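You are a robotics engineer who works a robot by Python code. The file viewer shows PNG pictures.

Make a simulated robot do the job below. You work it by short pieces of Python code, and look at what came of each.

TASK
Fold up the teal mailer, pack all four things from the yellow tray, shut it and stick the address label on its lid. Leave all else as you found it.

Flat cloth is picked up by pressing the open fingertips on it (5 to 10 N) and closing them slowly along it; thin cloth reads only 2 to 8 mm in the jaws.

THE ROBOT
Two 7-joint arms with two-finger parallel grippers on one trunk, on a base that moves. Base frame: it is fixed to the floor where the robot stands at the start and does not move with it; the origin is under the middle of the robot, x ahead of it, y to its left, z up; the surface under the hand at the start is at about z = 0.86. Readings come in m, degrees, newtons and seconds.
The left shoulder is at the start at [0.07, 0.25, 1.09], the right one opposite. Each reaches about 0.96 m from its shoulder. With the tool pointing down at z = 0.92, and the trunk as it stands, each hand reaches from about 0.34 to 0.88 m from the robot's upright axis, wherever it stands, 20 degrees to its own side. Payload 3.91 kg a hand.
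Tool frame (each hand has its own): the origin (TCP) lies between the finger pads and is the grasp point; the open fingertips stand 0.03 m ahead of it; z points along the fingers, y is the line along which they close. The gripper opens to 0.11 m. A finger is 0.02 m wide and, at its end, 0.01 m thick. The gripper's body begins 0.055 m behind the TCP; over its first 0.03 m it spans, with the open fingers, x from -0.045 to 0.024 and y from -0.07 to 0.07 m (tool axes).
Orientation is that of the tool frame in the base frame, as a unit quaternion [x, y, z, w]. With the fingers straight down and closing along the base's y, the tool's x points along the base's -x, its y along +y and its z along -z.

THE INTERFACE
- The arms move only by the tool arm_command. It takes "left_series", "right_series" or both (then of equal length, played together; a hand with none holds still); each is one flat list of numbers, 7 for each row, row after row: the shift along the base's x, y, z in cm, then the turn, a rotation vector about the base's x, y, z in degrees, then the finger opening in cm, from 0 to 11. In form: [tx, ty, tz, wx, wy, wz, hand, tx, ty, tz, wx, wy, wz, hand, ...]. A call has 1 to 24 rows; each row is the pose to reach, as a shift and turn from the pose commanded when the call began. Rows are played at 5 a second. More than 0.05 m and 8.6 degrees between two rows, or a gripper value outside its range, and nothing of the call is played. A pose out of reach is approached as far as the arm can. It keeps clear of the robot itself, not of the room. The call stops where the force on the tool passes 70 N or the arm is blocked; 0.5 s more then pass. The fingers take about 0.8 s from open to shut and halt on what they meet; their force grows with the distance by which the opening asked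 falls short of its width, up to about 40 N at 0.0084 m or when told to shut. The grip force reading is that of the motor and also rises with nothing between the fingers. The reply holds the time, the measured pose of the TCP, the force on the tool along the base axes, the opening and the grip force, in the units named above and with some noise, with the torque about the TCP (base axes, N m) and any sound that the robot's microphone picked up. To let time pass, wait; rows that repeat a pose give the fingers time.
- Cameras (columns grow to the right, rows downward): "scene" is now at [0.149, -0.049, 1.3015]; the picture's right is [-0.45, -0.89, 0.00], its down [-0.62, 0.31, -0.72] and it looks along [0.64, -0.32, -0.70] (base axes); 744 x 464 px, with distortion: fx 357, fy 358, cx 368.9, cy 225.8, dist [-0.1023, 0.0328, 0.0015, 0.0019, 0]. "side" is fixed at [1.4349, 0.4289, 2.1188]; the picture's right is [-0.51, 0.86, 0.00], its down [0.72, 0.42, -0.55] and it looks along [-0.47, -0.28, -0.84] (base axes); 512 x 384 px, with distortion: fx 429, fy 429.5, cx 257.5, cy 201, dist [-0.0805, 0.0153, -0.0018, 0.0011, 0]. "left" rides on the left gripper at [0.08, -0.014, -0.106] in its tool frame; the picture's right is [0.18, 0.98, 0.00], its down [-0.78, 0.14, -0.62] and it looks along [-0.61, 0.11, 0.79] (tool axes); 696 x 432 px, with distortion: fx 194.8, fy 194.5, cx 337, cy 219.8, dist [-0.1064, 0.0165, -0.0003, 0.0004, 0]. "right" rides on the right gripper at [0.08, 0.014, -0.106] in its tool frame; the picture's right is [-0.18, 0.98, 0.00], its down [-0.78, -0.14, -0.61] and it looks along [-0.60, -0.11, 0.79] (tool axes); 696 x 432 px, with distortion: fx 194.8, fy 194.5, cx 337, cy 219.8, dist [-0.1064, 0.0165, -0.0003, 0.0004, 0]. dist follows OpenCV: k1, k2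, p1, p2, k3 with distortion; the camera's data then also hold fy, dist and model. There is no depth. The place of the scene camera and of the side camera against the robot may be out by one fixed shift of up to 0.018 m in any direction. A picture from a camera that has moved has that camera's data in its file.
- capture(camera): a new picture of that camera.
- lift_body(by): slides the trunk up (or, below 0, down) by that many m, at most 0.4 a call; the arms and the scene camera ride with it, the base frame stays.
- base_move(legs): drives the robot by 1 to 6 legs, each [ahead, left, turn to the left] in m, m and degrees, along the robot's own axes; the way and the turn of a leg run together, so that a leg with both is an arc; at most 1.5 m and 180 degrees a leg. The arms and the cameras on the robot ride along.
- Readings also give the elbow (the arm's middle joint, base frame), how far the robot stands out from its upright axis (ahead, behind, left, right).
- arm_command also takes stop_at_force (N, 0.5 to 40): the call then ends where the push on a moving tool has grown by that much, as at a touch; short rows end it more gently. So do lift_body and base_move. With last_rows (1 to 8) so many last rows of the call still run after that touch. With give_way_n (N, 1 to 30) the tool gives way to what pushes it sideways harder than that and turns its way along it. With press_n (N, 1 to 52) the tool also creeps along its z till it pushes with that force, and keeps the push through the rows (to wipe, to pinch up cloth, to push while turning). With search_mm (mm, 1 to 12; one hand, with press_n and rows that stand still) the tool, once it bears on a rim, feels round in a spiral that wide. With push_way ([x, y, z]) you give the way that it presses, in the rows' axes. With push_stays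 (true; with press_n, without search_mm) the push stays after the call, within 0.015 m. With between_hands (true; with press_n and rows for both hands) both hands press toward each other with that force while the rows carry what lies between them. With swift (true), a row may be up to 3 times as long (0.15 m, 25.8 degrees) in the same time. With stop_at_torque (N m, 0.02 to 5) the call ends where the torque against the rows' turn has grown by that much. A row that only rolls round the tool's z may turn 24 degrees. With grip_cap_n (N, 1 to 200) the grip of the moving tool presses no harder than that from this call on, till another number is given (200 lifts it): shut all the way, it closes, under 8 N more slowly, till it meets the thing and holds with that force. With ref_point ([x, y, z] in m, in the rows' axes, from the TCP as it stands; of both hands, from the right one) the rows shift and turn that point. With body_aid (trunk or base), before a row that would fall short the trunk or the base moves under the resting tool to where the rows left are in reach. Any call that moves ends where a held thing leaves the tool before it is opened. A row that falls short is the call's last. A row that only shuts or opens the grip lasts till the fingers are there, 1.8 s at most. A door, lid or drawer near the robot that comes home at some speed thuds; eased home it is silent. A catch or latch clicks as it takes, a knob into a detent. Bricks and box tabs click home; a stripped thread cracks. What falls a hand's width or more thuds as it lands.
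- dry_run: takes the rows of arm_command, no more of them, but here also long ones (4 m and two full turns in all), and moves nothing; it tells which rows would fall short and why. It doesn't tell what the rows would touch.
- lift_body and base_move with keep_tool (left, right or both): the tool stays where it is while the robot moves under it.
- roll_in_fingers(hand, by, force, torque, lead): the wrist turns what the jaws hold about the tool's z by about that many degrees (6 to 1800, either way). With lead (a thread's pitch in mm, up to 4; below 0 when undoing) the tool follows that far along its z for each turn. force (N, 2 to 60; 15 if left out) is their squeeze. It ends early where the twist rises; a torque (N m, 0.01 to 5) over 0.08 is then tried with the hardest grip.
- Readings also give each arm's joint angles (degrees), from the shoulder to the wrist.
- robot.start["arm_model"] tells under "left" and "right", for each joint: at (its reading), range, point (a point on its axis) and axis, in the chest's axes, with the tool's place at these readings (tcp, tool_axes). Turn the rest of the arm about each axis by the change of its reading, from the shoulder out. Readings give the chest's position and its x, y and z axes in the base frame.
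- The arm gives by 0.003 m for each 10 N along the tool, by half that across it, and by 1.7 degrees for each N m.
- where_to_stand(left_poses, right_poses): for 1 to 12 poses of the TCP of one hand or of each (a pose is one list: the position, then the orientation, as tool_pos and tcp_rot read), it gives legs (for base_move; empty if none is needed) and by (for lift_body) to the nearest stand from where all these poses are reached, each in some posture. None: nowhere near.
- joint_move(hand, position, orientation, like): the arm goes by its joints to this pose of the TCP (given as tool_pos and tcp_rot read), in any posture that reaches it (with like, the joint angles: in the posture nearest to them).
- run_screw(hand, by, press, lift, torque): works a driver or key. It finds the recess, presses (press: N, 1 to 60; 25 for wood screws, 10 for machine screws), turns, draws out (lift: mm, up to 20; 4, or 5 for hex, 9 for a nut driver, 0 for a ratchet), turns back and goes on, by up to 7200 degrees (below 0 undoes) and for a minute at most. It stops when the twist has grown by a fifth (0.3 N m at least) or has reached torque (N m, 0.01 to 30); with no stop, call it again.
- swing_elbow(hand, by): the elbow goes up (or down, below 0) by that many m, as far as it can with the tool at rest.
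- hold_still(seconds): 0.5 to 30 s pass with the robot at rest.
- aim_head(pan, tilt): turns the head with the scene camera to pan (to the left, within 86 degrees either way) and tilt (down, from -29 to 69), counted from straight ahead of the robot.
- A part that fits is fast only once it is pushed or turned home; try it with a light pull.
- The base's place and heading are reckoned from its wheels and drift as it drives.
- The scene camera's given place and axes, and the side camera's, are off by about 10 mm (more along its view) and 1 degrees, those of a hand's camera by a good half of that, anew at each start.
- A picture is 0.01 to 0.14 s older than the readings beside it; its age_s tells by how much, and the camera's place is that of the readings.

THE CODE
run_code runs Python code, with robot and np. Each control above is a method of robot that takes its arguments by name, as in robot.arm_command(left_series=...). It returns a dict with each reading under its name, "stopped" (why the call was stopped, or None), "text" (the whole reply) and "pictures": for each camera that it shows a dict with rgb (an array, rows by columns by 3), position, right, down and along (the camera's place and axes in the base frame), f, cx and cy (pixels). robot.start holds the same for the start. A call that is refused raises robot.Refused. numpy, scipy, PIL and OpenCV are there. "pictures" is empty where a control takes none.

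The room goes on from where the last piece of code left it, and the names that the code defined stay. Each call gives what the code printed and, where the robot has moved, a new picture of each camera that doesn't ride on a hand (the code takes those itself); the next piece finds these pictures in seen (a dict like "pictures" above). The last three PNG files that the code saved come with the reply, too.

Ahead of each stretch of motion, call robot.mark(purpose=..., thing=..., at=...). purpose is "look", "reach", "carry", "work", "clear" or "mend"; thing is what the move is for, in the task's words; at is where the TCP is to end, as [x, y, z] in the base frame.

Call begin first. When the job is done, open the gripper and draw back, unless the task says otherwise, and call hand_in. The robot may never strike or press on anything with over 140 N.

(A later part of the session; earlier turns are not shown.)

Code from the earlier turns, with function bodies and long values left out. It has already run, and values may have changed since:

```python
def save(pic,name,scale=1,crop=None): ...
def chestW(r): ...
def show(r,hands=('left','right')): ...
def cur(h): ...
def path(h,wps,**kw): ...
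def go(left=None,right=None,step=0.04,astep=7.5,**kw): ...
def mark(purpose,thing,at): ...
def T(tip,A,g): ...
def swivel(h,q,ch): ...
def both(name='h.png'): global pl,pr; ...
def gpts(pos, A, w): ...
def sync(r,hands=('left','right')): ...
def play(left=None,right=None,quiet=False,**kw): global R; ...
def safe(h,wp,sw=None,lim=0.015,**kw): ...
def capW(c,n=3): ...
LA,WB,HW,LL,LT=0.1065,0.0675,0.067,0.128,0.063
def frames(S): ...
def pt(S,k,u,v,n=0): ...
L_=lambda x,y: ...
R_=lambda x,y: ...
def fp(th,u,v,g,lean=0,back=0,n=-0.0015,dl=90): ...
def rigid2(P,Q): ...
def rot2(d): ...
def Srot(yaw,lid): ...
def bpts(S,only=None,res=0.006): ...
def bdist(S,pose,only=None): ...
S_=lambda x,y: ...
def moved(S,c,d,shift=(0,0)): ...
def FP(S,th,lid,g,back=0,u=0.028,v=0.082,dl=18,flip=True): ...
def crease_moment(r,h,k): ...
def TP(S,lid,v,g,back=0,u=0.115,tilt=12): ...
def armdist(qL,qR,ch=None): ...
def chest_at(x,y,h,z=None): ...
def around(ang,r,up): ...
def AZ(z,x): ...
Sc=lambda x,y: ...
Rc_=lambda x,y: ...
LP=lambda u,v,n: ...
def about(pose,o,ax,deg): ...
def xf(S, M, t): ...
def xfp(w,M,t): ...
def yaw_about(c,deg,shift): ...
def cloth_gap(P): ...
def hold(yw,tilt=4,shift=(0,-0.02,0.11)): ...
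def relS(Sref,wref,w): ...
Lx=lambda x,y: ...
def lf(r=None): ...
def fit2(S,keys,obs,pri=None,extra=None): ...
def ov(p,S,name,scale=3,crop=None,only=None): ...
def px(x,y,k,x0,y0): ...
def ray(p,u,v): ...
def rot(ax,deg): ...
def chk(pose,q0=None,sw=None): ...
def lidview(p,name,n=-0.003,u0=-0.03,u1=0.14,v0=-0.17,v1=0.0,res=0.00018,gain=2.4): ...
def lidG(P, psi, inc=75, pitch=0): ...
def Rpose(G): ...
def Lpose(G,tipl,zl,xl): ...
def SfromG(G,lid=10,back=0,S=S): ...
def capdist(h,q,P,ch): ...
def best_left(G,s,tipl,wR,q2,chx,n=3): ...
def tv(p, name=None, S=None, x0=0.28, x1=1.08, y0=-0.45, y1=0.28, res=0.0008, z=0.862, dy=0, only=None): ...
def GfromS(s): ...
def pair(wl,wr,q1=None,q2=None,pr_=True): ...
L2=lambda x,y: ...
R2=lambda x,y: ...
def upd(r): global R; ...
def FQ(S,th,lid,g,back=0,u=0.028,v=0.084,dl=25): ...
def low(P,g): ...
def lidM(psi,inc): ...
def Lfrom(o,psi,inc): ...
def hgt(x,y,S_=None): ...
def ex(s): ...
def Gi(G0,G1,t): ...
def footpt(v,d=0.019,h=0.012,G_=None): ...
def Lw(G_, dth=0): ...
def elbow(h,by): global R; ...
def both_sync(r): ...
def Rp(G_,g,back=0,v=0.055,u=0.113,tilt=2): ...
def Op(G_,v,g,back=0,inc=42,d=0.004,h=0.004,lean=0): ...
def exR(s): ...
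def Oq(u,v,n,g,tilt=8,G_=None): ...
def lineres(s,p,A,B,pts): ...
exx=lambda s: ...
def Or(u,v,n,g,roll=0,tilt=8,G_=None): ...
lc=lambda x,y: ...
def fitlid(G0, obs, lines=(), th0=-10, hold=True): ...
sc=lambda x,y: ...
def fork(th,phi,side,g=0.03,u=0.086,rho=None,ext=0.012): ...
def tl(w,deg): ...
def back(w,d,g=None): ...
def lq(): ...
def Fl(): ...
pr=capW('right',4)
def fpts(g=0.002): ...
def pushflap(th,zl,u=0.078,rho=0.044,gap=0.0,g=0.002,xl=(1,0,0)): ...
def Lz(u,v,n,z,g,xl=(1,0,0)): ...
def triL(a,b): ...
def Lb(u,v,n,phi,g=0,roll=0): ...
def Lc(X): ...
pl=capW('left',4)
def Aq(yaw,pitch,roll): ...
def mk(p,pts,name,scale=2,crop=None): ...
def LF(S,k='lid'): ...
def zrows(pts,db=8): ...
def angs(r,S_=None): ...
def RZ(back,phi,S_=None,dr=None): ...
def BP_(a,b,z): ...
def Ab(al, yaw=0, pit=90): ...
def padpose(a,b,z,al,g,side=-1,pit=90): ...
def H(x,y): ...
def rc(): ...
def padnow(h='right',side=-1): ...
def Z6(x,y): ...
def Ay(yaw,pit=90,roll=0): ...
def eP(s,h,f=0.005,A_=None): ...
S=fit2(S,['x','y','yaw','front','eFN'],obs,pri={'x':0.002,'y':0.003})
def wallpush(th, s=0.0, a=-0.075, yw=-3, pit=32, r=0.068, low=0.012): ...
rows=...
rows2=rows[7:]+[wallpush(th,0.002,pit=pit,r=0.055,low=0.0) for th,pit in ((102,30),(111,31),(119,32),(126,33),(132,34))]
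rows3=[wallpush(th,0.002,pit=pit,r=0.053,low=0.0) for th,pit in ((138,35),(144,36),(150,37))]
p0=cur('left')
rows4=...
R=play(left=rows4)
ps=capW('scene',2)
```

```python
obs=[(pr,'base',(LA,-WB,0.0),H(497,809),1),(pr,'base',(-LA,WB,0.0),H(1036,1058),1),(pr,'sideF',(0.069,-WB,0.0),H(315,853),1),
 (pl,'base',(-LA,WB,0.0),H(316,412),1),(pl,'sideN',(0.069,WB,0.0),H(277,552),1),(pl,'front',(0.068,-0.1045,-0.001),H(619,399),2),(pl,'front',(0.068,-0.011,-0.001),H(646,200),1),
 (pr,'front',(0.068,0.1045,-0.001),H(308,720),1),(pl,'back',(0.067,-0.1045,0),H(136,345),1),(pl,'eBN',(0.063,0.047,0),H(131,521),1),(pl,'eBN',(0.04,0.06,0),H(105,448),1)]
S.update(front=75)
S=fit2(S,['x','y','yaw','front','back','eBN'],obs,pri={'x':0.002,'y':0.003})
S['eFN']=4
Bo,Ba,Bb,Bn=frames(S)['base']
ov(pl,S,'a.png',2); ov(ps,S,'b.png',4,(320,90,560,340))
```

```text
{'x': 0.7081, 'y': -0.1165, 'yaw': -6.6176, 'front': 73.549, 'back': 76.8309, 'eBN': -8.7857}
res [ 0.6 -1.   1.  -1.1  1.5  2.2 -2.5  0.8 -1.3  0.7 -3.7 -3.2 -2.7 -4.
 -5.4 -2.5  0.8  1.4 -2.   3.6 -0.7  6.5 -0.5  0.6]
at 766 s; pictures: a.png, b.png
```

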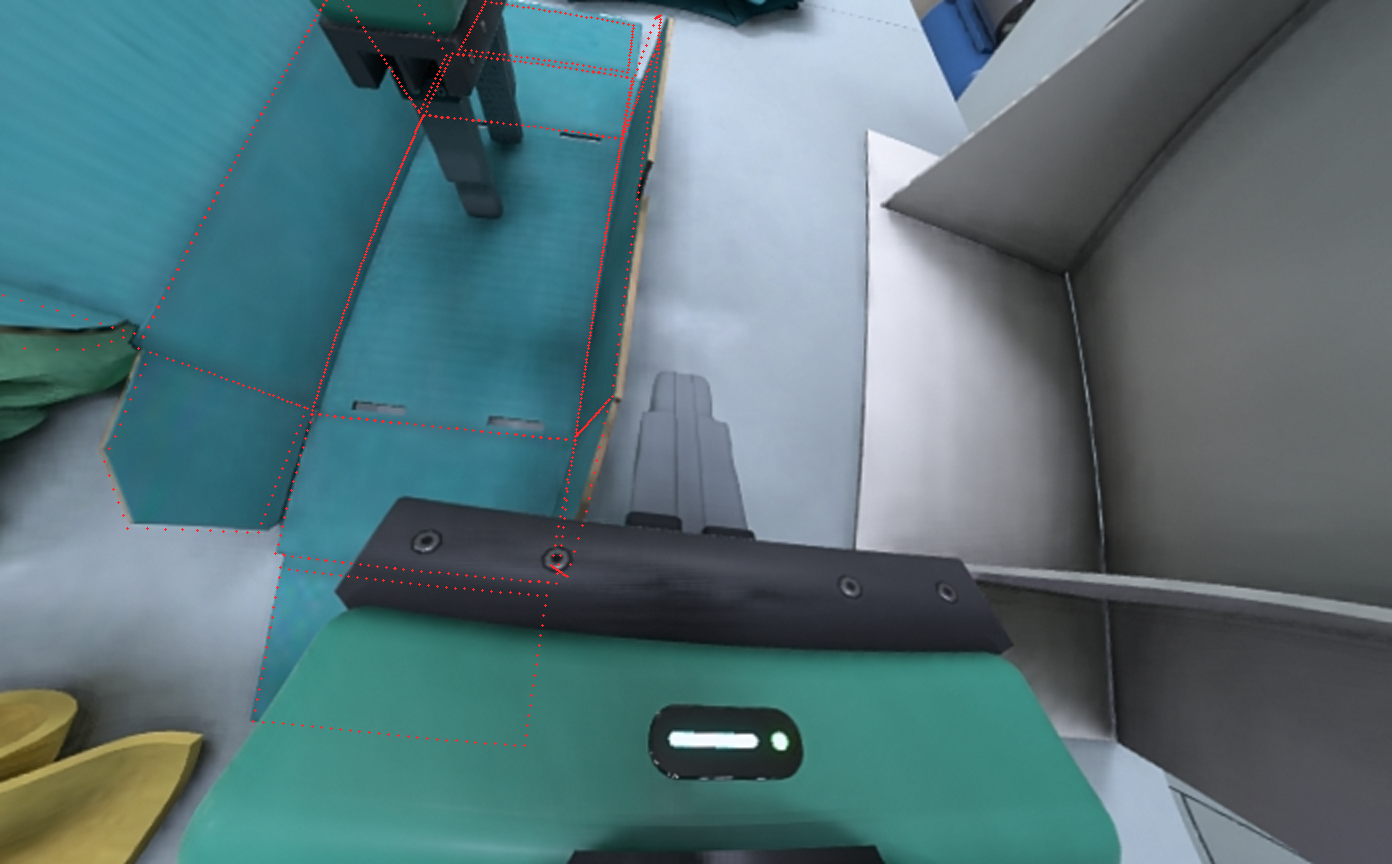

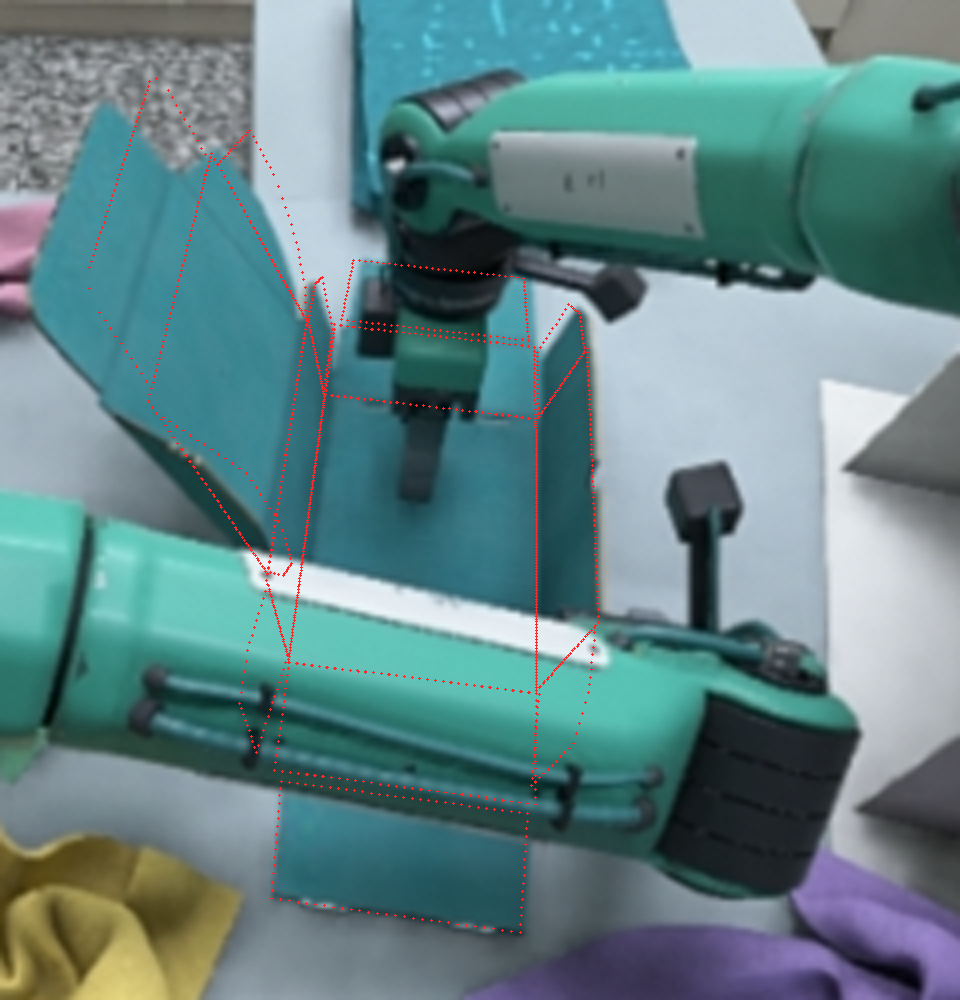

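```python
S.update(front=73.5,back=73,lid=-24,eBN=-3,dustN=58)
def earpose(k,e,wall,A_,u=0.043,v=0.037,rad=0.0125,g=0.0):
    s=dict(S); s[k]=e; s['front' if k[1]=='F' else 'back']=wall
    X=pt(s,k,u,v,-0.0015-rad); return T(X+0.008*A_[:,2],A_,g),s
wr=cur('right'); ch=chestW(R); qL=np.array(R['left_joint angles']); qR=np.array(R['right_joint angles']); swL=swivel('left',qL,ch); swR=swivel('right',qR,ch)
EF=[(-12,73.5,-3,42),(5,75,-3,42),(22,80,-3,42),(40,84,-4,42),(58,85,-6,42),(76,83,-8,41),(94,80,-10,40),(110,77,-13,39),(124,74,-16,38),(136,72,-18,38)]
rowsF=[]
for e,wl,yw,pit in EF:
    w,s=earpose('eFN',e,wl,Ay(yw,pit)); rowsF.append(w)
    print(e,bdist(s,w,only=['front'])[0],bdist(s,w,only=['eBN','dustN','lid'])[0],bdist(s,w,only=['sideN','innN'])[0],gpts(*w)[gpts(*w)[:,0]<0.52][:,2].min().round(3),end=' '); pair(w,wr)
EB=[(-18,73,0,42),(0,75,0,42),(20,80,2,42),(40,84,4,42),(58,85,7,42),(76,83,10,40),(94,80,13,38),(110,77,16,36),(124,74,19,35),(136,72,21,35)]
rowsB=[]
S['eFN']=73
for e,wl,yw,pit in EB:
    w,s=earpose('eBN',e,wl,Ay(yw,pit)); rowsB.append(w)
    print(e,bdist(s,w,only=['back'])[0],bdist(s,w,only=['dustN','lid','tuck'])[0],bdist(s,w,only=['eFN'])[0],gpts(*w)[gpts(*w)[:,0]<0.52][:,2].min().round(3),end=' '); pair(w,wr)
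S['eFN']=4
```

```text
-12 0.026 0.12 0.023 0.905 [  65.  -10. -108.   81.   18.  -77.  -81.] 0.0 [  82.    6. -128.   37.  -62.   61.  123.] 0.0 arm 0.067 g 0.143 door 0.333 board 0.071
5 0.03 0.112 0.02 0.909 [  66.   -8. -108.   84.   17.  -78.  -81.] 0.0 [  82.    6. -128.   37.  -62.   61.  123.] 0.0 arm 0.066 g 0.141 door 0.322 board 0.071
22 0.032 0.1 0.023 0.913 [  66.   -5. -107.   87.   17.  -78.  -81.] 0.0 [  82.    6. -128.   37.  -62.   61.  123.] 0.0 arm 0.066 g 0.136 door 0.31 board 0.071
40 0.03 0.084 0.025 0.918 [  66.   -3. -107.   89.   16.  -77.  -82.] 0.0 [  82.    6. -128.   37.  -62.   61.  123.] 0.0 arm 0.066 g 0.129 door 0.298 board 0.071
58 0.026 0.068 0.026 0.919 [  66.   -0. -106.   90.   16.  -75.  -84.] 0.0 [  82.    6. -128.   37.  -62.   61.  123.] 0.0 arm 0.065 g 0.119 door 0.289 board 0.071
76 0.025 0.054 0.028 0.919 [  66.    2. -105.   90.   14.  -72.  -86.] 0.0 [  82.    6. -128.   37.  -62.   61.  123.] 0.0 arm 0.062 g 0.108 door 0.283 board 0.071
94 0.027 0.041 0.031 0.92 [  66.    3. -105.   90.   13.  -69.  -89.] 0.0 [  82.    6. -128.   37.  -62.   61.  123.] 0.0 arm 0.055 g 0.094 door 0.279 board 0.071
110 0.027 0.033 0.033 0.921 [  66.    4. -104.   89.   12.  -65.  -91.] 0.0 [  82.    6. -128.   37.  -62.   61.  123.] 0.0 arm 0.048 g 0.081 door 0.277 board 0.071
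124 0.025 0.031 0.035 0.921 [  66.    4. -103.   87.   12.  -61.  -94.] 0.0 [  82.    6. -128.   37.  -62.   61.  123.] 0.0 arm 0.042 g 0.07 door 0.276 board 0.071
136 0.022 0.033 0.038 0.921 [  66.    4. -103.   85.   12.  -58.  -96.] 0.0 [  82.    6. -128.   37.  -62.   61.  123.] 0.0 arm 0.035 g 0.062 door 0.277 board 0.071
-18 0.026 0.028 0.089 0.907 [  63.   18. -104.  102.   10.  -75.  -84.] 0.0 [  82.    6. -128.   37.  -62.   61.  123.] 0.0 arm 0.146 g 0.129 door 0.271 board 0.071
0 0.03 0.034 0.087 0.911 [  64.   17. -104.  103.   11.  -76.  -83.] 0.0 [  82.    6. -128.   37.  -62.   61.  123.] 0.0 arm 0.139 g 0.131 door 0.268 board 0.071
20 0.032 0.038 0.071 0.916 [  65.   13. -105.  101.   12.  -79.  -81.] 0.0 [  82.    6. -128.   37.  -62.   61.  123.] 0.0 arm 0.126 g 0.129 door 0.265 board 0.071
40 0.03 0.036 0.054 0.918 [  65.   10. -105.   99.   14.  -81.  -79.] 0.0 [  82.    6. -128.   37.  -62.   61.  123.] 0.0 arm 0.112 g 0.125 door 0.266 board 0.071
58 0.026 0.032 0.04 0.919 [  66.    7. -105.   96.   15.  -83.  -77.] 0.0 [  82.    6. -128.   37.  -62.   61.  123.] 0.0 arm 0.098 g 0.117 door 0.27 board 0.071
76 0.025 0.037 0.03 0.918 [  66.    4. -105.   92.   14.  -85.  -75.] 0.0 [  82.    6. -128.   37.  -62.   61.  123.] 0.0 arm 0.088 g 0.106 door 0.276 board 0.071
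94 0.026 0.036 0.028 0.917 [  66.    2. -105.   89.   14.  -87.  -74.] 0.0 [  82.    6. -128.   37.  -62.   61.  123.] 0.0 arm 0.078 g 0.092 door 0.282 board 0.071
110 0.027 0.035 0.028 0.916 [  65.    1. -105.   86.   13.  -88.  -72.] 0.0 [  82.    6. -128.   37.  -62.   61.  123.] 0.0 arm 0.071 g 0.079 door 0.288 board 0.071
124 0.025 0.033 0.025 0.916 [  65.   -1. -105.   83.   13.  -89.  -71.] 0.0 [  82.    6. -128.   37.  -62.   61.  123.] 0.0 arm 0.065 g 0.067 door 0.292 board 0.071
136 0.022 0.029 0.015 0.922 [  65.   -1. -104.   81.   13.  -89.  -71.] 0.0 [  82.    6. -128.   37.  -62.   61.  123.] 0.0 arm 0.06 g 0.059 door 0.293 board 0.071
at 766 s; pictures: none, as the robot has not moved
```

```python
mark('work','teal mailer',rowsF[-1][0])
R=play(left=path('left',[rowsF[0]])+rowsF[1:]+[rowsF[-1]]); show(R,['right']); rc()
both('h.png')
```

```text
t 768.9 stopped: None
  left tcp [ 0.6036 -0.139   0.924 ] tip [ 0.6251 -0.1487  0.9055] z [ 0.72 -0.32 -0.62] F [-0.9  0.8  1. ] T [ 0.01 -0.01 -0.04] w 0.0 gf 30.6 
     elbow [0.44 0.27 1.17] [71.1, 2.6, -108.8, 86.4, 14.5, -57.5, -89.7]
  >> left joints allow a turn about the tool's z of: [120.0, -170.0]
t 768.9 stopped: None
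  right tcp [ 0.7687 -0.1165  0.8928] tip [ 0.7687 -0.1165  0.8628] z [-0. -0. -1.] F [-2.9  1.6 29.5] T [ 0.05  0.21 -0.24] w 0.0549 gf 0.1 
     elbow [ 0.48 -0.27  1.25] [84.0, 7.4, -127.7, 40.8, -62.9, 61.0, 125.6]
  >> left joints allow a turn about the tool's z of: [120.0, -170.0]
swivel 35 [0.079 0.087 0.236 0.255 0.193] door 0.268 arms 0.047
at 769 s; pictures: scene, side, h.png
```

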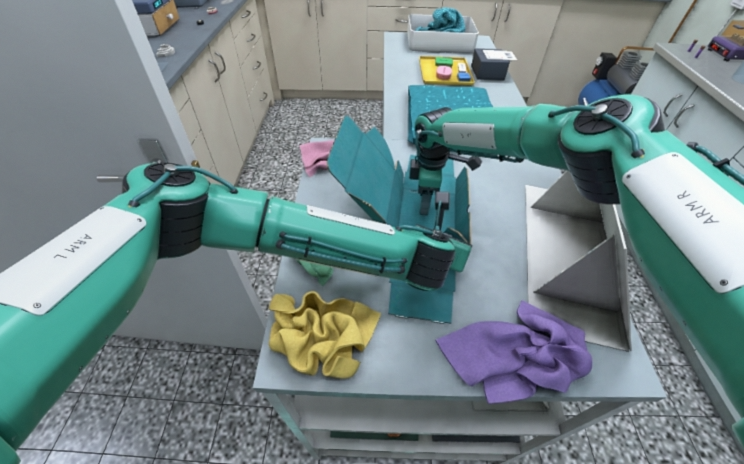

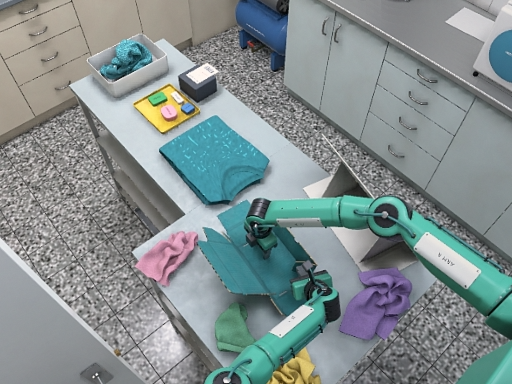

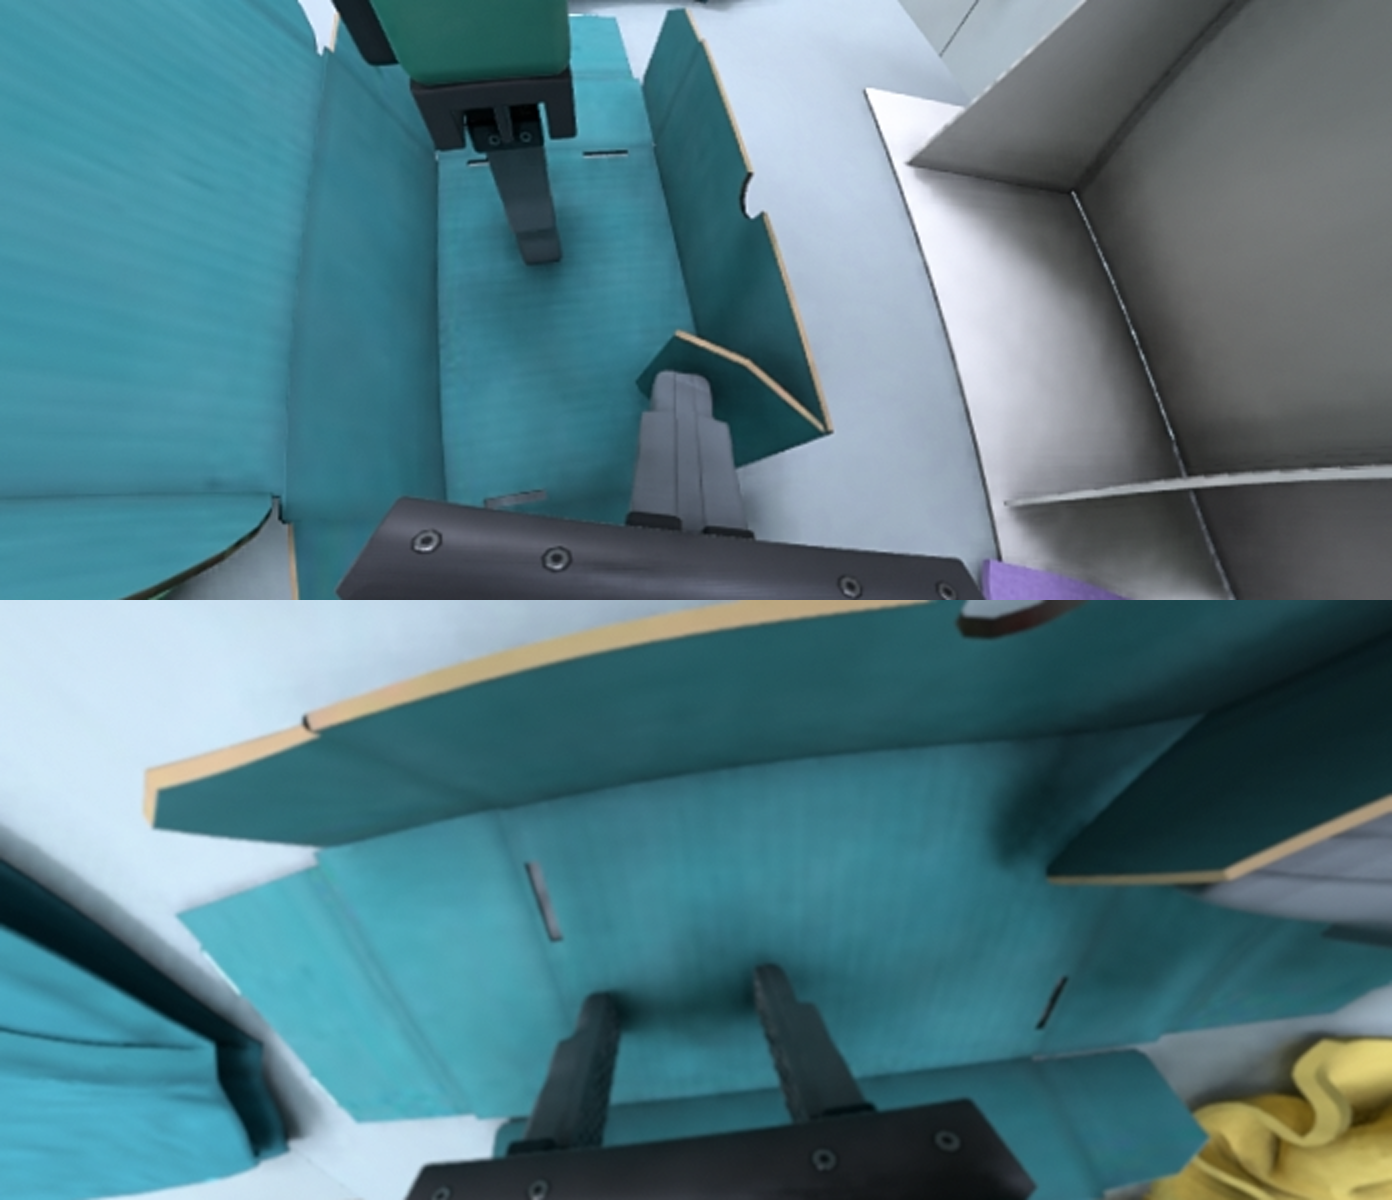

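```python
rowsX=[earpose('eFN',e,73,Ay(yw,38))[0] for e,yw in ((146,-22),(156,-27))]
for w in rowsX: pair(w,wr)
R=play(left=rowsX,stop_at_force=3); rc()
both('h.png')
```

```text
[  66.    4. -102.   84.   13.  -53. -100.] 0.0 [  82.    6. -128.   37.  -62.   61.  123.] 0.0 arm 0.031 g 0.057 door 0.275 board 0.071
[  66.    5. -101.   83.   15.  -48. -105.] 0.0 [  82.    6. -128.   37.  -62.   61.  123.] 0.0 arm 0.027 g 0.055 door 0.274 board 0.071
t 769.9 stopped: None
  left tcp [ 0.618  -0.1461  0.9208] tip [ 0.6378 -0.1591  0.9024] z [ 0.66 -0.43 -0.61] F [-0.5  0.6  1.5] T [-0.01 -0.03 -0.03] w 0.0 gf 31.0 
     elbow [0.44 0.27 1.18] [72.7, 3.2, -110.3, 83.8, 15.8, -46.7, -94.9]
  >> left joints allow a turn about the tool's z of: [120.0, -170.0]
swivel 35 [0.079 0.087 0.237 0.256 0.193] door 0.262 arms 0.039
at 770 s; pictures: scene, side, h.png
```

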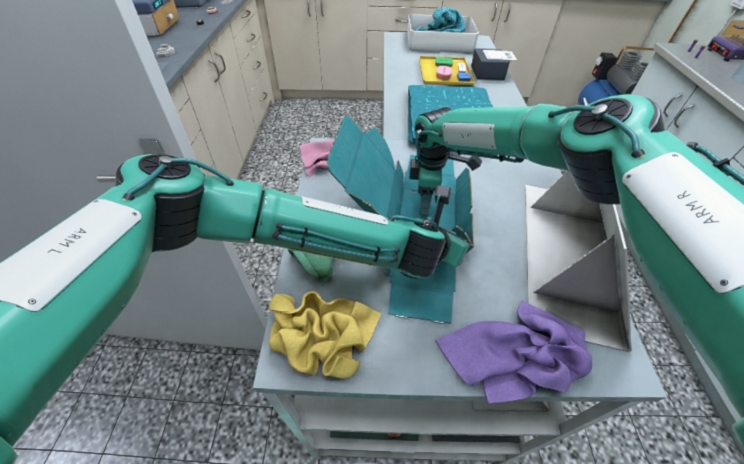

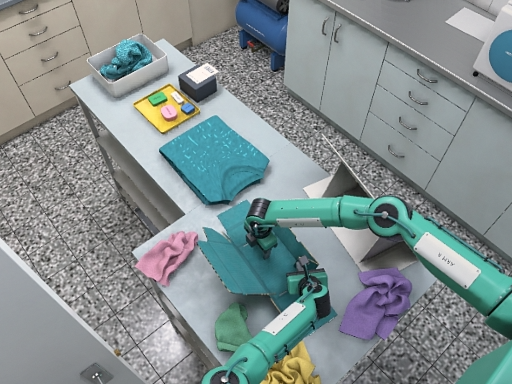

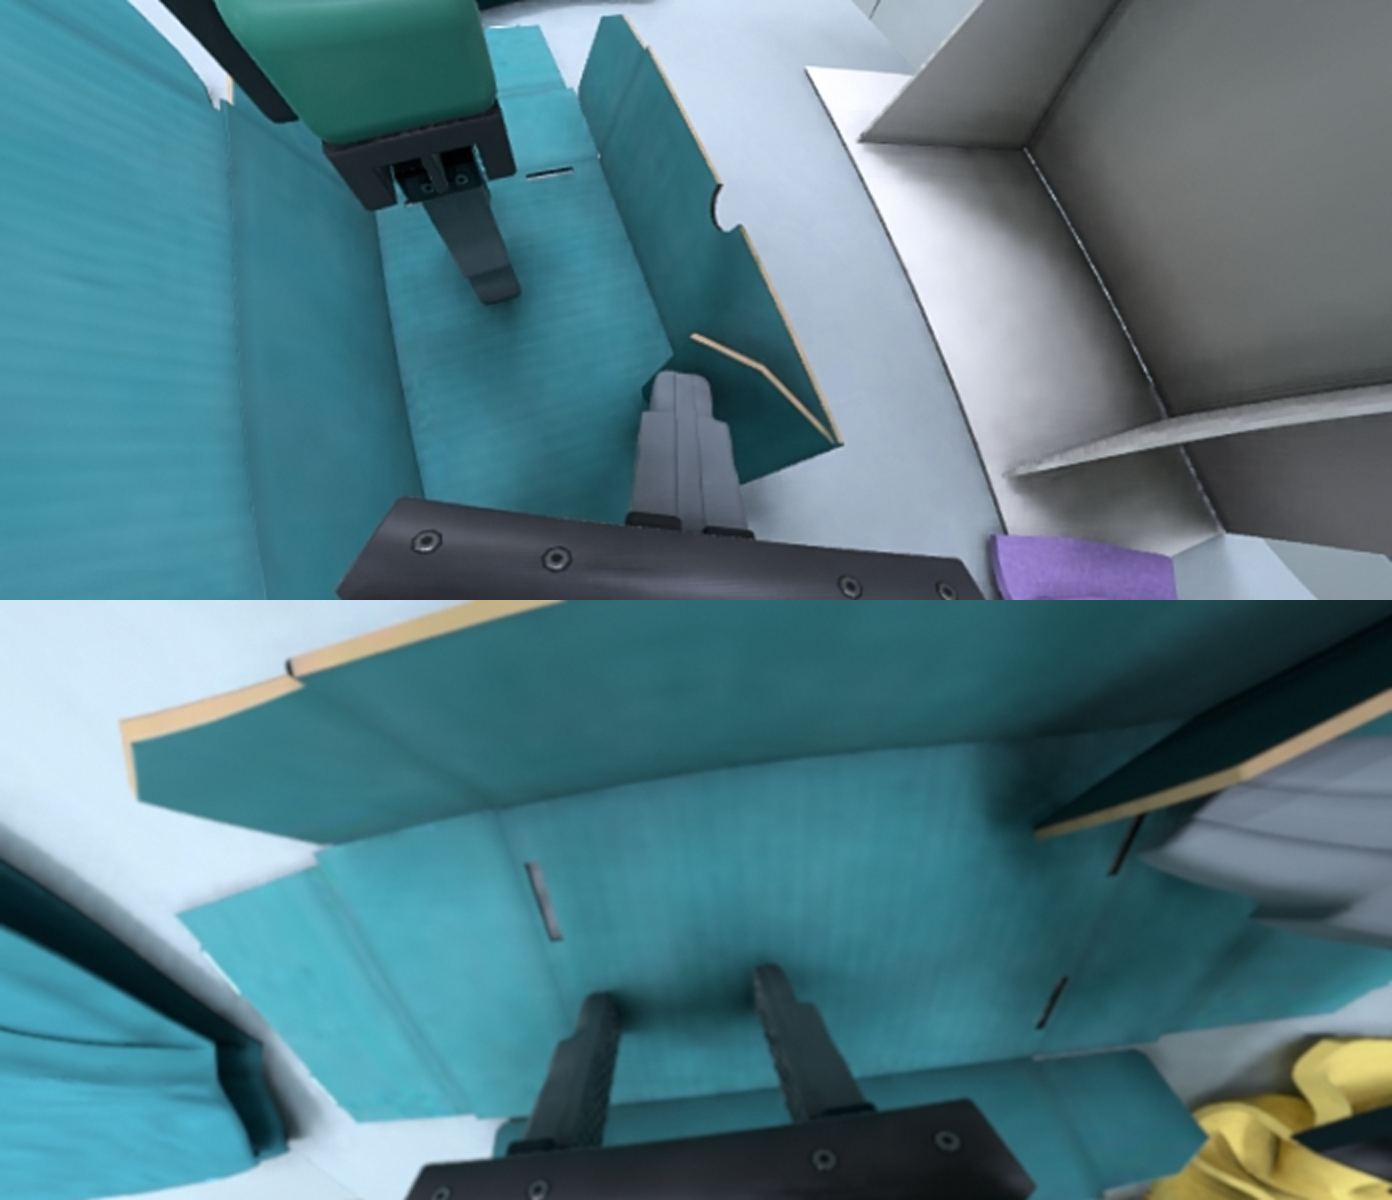

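```python
EB=[(-20,73,0,54),(0,75,0,52),(20,77,2,49),(40,79,4,45),(58,79,7,42),(76,78,10,40),(94,76,13,38),(110,74,16,36),(124,72,19,35),(137,71,22,35),(148,70,25,35),(157,69,28,35)]
S['eFN']=82
rowsB=[earpose('eBN',e,wl,Ay(yw,pit))[0] for e,wl,yw,pit in EB]
via=[earpose('eFN',e,73,Ay(yw,pit))[0] for e,yw,pit in ((125,-18,38),(95,-12,42))]+[T(BP_(-0.16,-0.01,0.915),Ay(-5,48),0),T(BP_(-0.185,0.05,0.935),Ay(0,54),0),T(BP_(-0.183,0.105,0.925),Ay(0,55),0),rowsB[0]]
for w in path('left',via,step=0.025)+rowsB[1:4]:
    G_=gpts(*w); print(bdist(S,w,only=['eBN'])[0],bdist(S,w,only=['dustN','lid','tuck'])[0],G_[(G_[:,0]<0.52)&(G_[:,1]>-0.03)][:,2].min(initial=9).round(3),end='; ')
for e,wl,yw,pit in EB[-3:]:
    w,s=earpose('eBN',e,wl,Ay(yw,pit)); print(bdist(s,w,only=['dustN','lid'])[0],bdist(s,w,only=['eFN'])[0]); pair(w,wr)
```

```text
0.03 0.029 0.956; 0.034 0.04 0.96; 0.049 0.047 0.97; 0.066 0.056 0.946; 0.074 0.071 0.948; 0.056 0.073 0.959; 0.043 0.068 0.97; 0.036 0.064 0.936; 0.03 0.064 0.931; 0.025 0.06 0.935; 0.005 0.036 0.944; 0.003 0.013 0.933; 0.004 0.004 0.924; 0.003 0.013 0.926; 0.004 0.027 0.926; 0.004 0.043 0.923; 0.029 0.019
[  65.   -1. -104.   81.   14.  -90.  -70.] 0.0 [  82.    6. -128.   37.  -62.   61.  123.] 0.0 arm 0.059 g 0.058 door 0.294 board 0.071
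0.025 0.008
[  65.   -2. -104.   78.   15.  -91.  -70.] 0.0 [  82.    6. -128.   37.  -62.   61.  123.] 0.0 arm 0.056 g 0.051 door 0.297 board 0.071
0.022 0.002
[  65.   -3. -103.   76.   16.  -92.  -68.] 0.0 [  82.    6. -128.   37.  -62.   61.  123.] 0.0 arm 0.054 g 0.047 door 0.3 board 0.071
at 770 s; pictures: none, as the robot has not moved
```

```python
EB=[(-20,73,0,47),(0,75,0,46),(20,77,2,45),(40,79,4,43),(58,79,7,42),(76,78,10,40),(94,76,13,38),(110,74,15,36),(124,72,17,35),(137,71,19,35),(148,70,20,35),(157,69,21,35)]
rowsB=[earpose('eBN',e,wl,Ay(yw,pit),u=0.047 if e<50 else 0.044,v=0.041 if e<50 else 0.038)[0] for e,wl,yw,pit in EB]
via=[earpose('eFN',e,73,Ay(yw,pit))[0] for e,yw,pit in ((125,-18,38),(95,-12,42))]+[T(BP_(-0.16,-0.01,0.915),Ay(-5,46),0),T(BP_(-0.19,0.05,0.935),Ay(0,47),0),T(BP_(-0.187,0.108,0.925),Ay(0,47),0),rowsB[0]]
for w in path('left',via,step=0.025)[-5:]+rowsB[1:4]:
    G_=gpts(*w); print(bdist(S,w,only=['eBN'])[0],bdist(S,w,only=['dustN','lid','tuck'])[0],G_[(G_[:,0]<0.52)&(G_[:,1]>-0.03)][:,2].min(initial=9).round(3),end='; ')
mark('reach','teal mailer',rowsB[0][0])
R=go(left=via,step=0.025); rc()
both('h.png')
```

```text
0.032 0.069 0.928; 0.026 0.067 0.93; 0.009 0.053 0.931; 0.007 0.03 0.925; 0.006 0.019 0.917; 0.003 0.031 0.921; 0.005 0.04 0.924; 0.008 0.044 0.925; t 773.9 stopped: None
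  left tcp [0.5633 0.0089 0.9085] tip [0.5836 0.0066 0.8865] z [ 0.67 -0.08 -0.73] F [-0.3  0.3 -0.1] T [-0.02 -0.02  0.01] w 0.0 gf 30.8 
     elbow [0.42 0.37 1.17] [69.7, 18.0, -107.6, 103.2, 19.6, -73.1, -82.9]
  >> left joints allow a turn about the tool's z of: [130.0, -250.0]
swivel 35 [0.079 0.088 0.237 0.256 0.193] door 0.254 arms 0.145
at 774 s; pictures: scene, side, h.png
```

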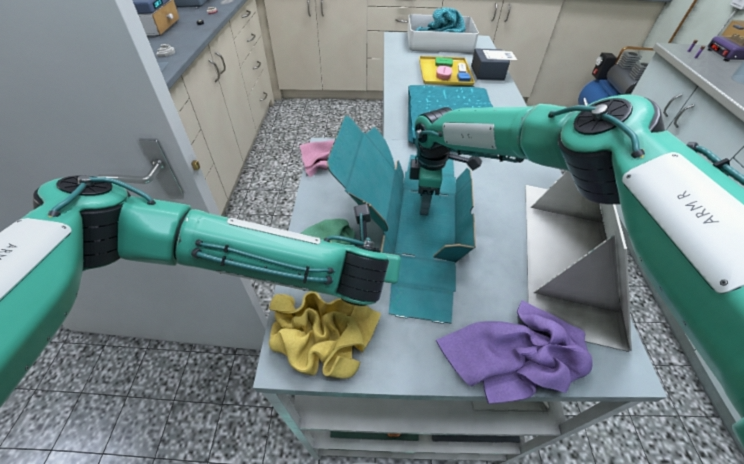

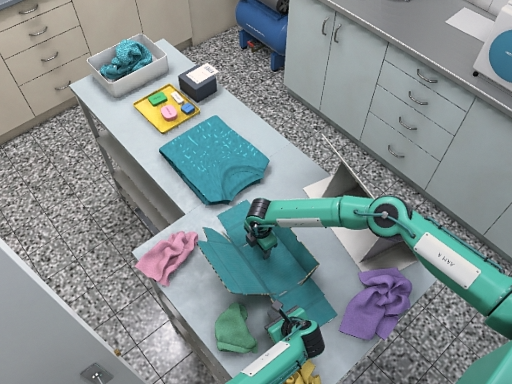

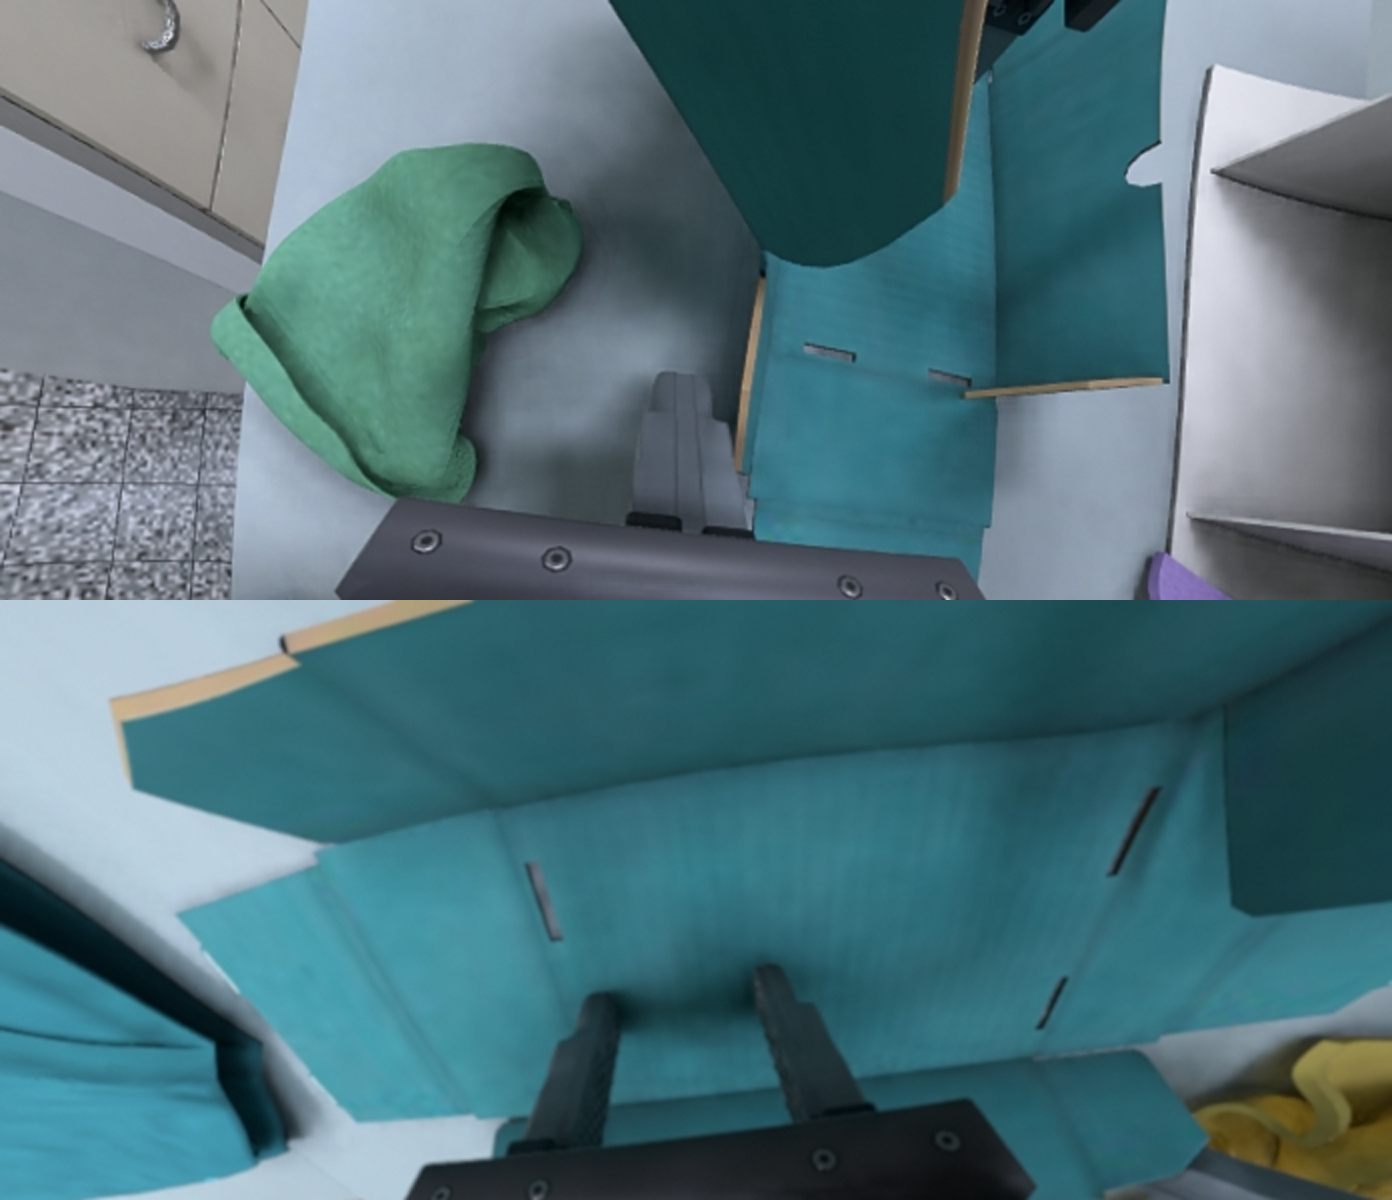

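```python
mark('work','teal mailer',rowsB[-1][0])
R=play(left=rowsB[1:]+[rowsB[-1]]); rc()
both('h.png')
```

```text
t 776.5 stopped: None
  left tcp [ 0.6262 -0.0615  0.9214] tip [ 0.6499 -0.0553  0.9041] z [ 0.79  0.21 -0.58] F [-0.4  0.3  0.6] T [0.03 0.02 0.01] w 0.0 gf 30.7 
     elbow [0.42 0.25 1.14] [66.3, 0.2, -103.9, 80.9, 14.1, -88.1, -71.6]
  >> left joints allow a turn about the tool's z of: [130.0, -210.0]
swivel 35 [0.078 0.087 0.235 0.254 0.192] door 0.287 arms 0.068
at 776 s; pictures: scene, side, h.png
```

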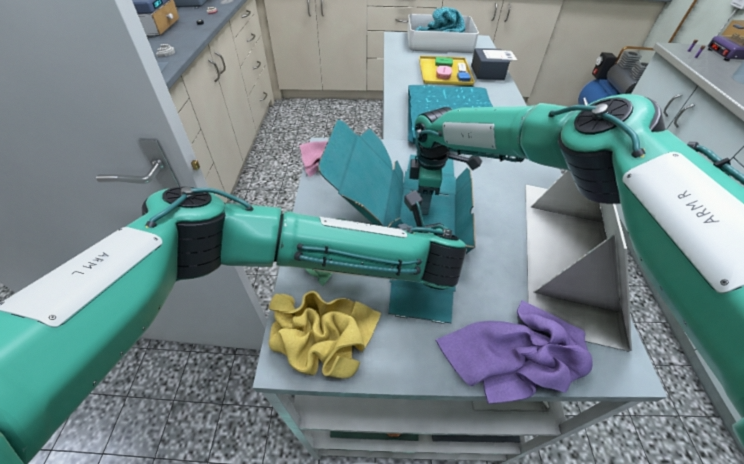

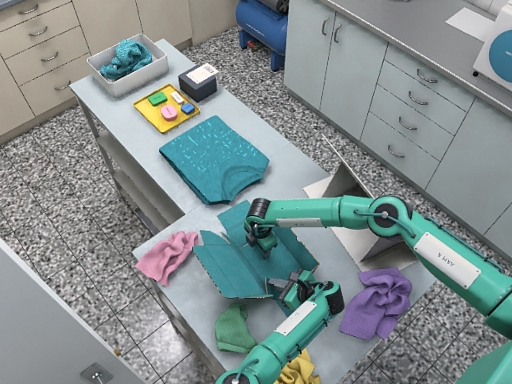

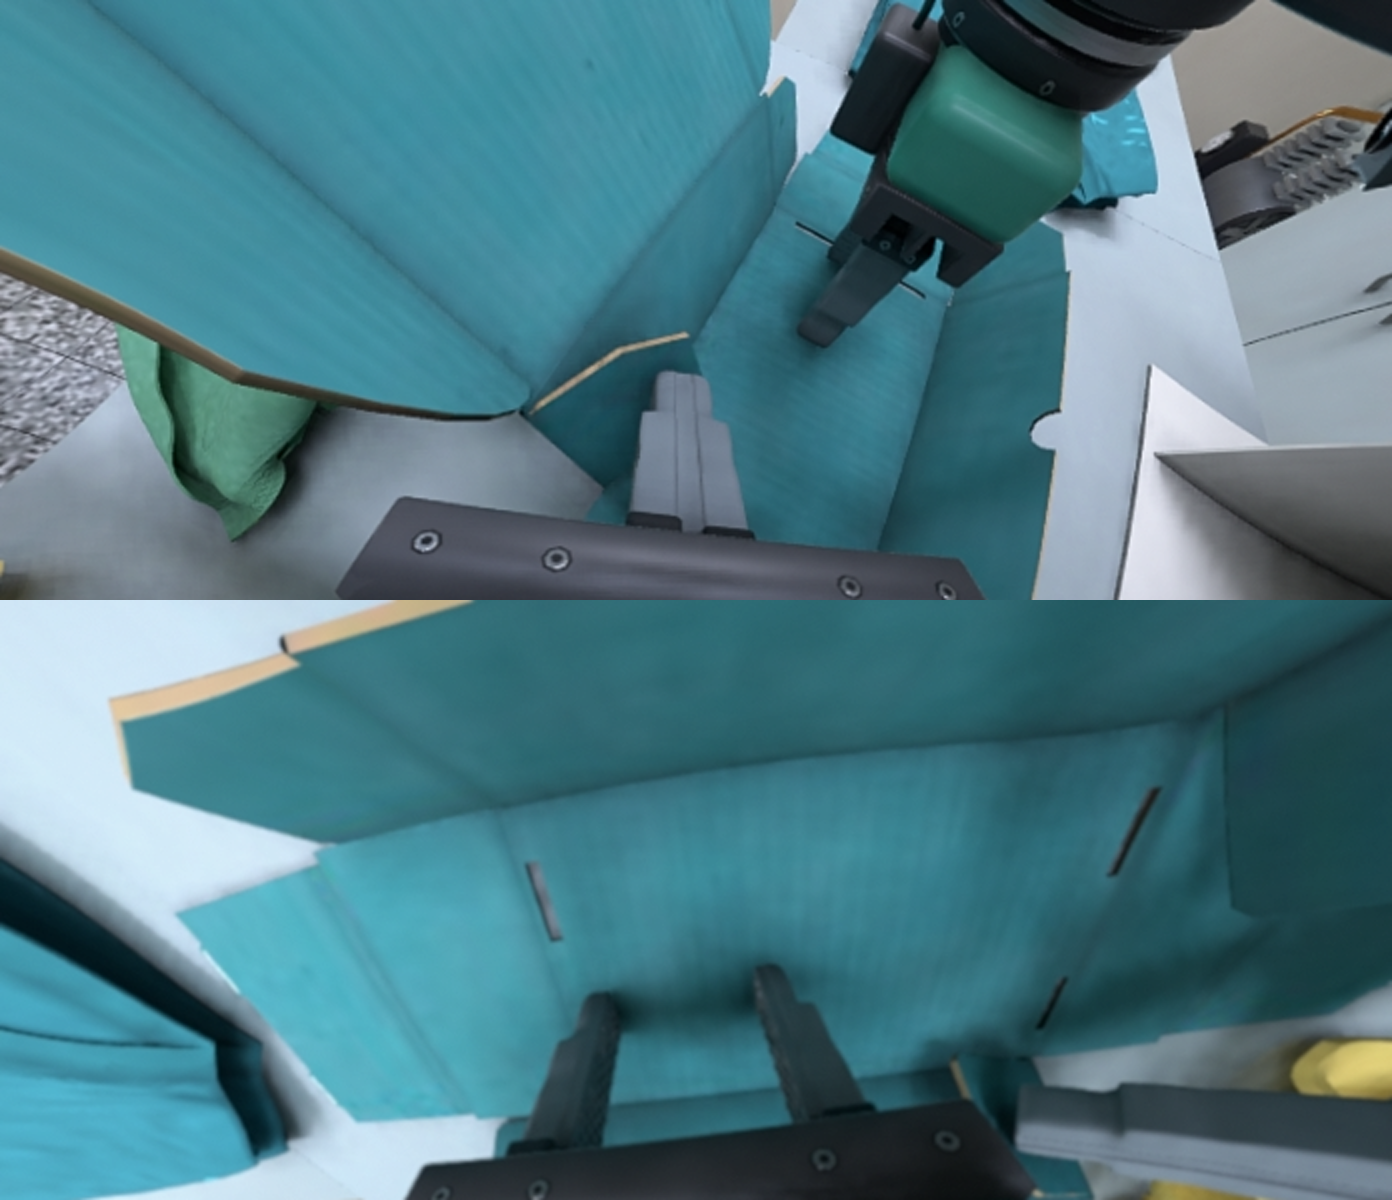

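```python
via=[earpose('eBN',e,66,Ay(yw,pit),u=0.044,v=0.038)[0] for e,yw,pit in ((128,18,35),(95,12,37))]+[T(BP_(-0.16,0.03,0.93),Ay(3,40),0),T(BP_(-0.20,0.08,1.0),Ay(-15,40,20),0.02),T(BP_(-0.17,0.19,1.07),Ay(-45,42,50),0.05)]
Sq=dict(S); Sq.update(back=64,lid=-26,eBN=80)
for w in path('left',via,step=0.03): print(bdist(Sq,w,only=['dustN','lid','tuck'])[0],end='; ')
safe('left',via)
mark('clear','teal mailer',via[-1][0])
R=go(left=via,step=0.03); rc()
both('h.png'); ps=capW('scene',2); save(ps,'a.png',4,(290,90,530,340))
```

```text
0.031; 0.037; 0.048; 0.067; 0.061; 0.057; 0.061; 0.058; 0.051; 0.047; 0.054; 0.071; 0.07; safe left clear 0.183 ik trouble False q [  73.   50.  -85.  121.   58.  -44. -104.]
t 780.0 stopped: None
  left tcp [0.5479 0.1107 1.0885] tip [0.5619 0.0933 1.0685] z [ 0.47 -0.58 -0.67] F [-0.5  0.2 -0.2] T [-0.01 -0.01  0.01] w 0.05 gf 0.1 
     elbow [0.32 0.56 1.28] [84.6, 50.0, -99.0, 121.7, 55.8, -36.7, -97.2]
  >> left joints allow a turn about the tool's z of: [150.0, -330.0]
swivel 35 [0.079 0.087 0.236 0.254 0.192] door 0.265 arms 0.237
at 780 s; pictures: scene, side, h.png, a.png
```

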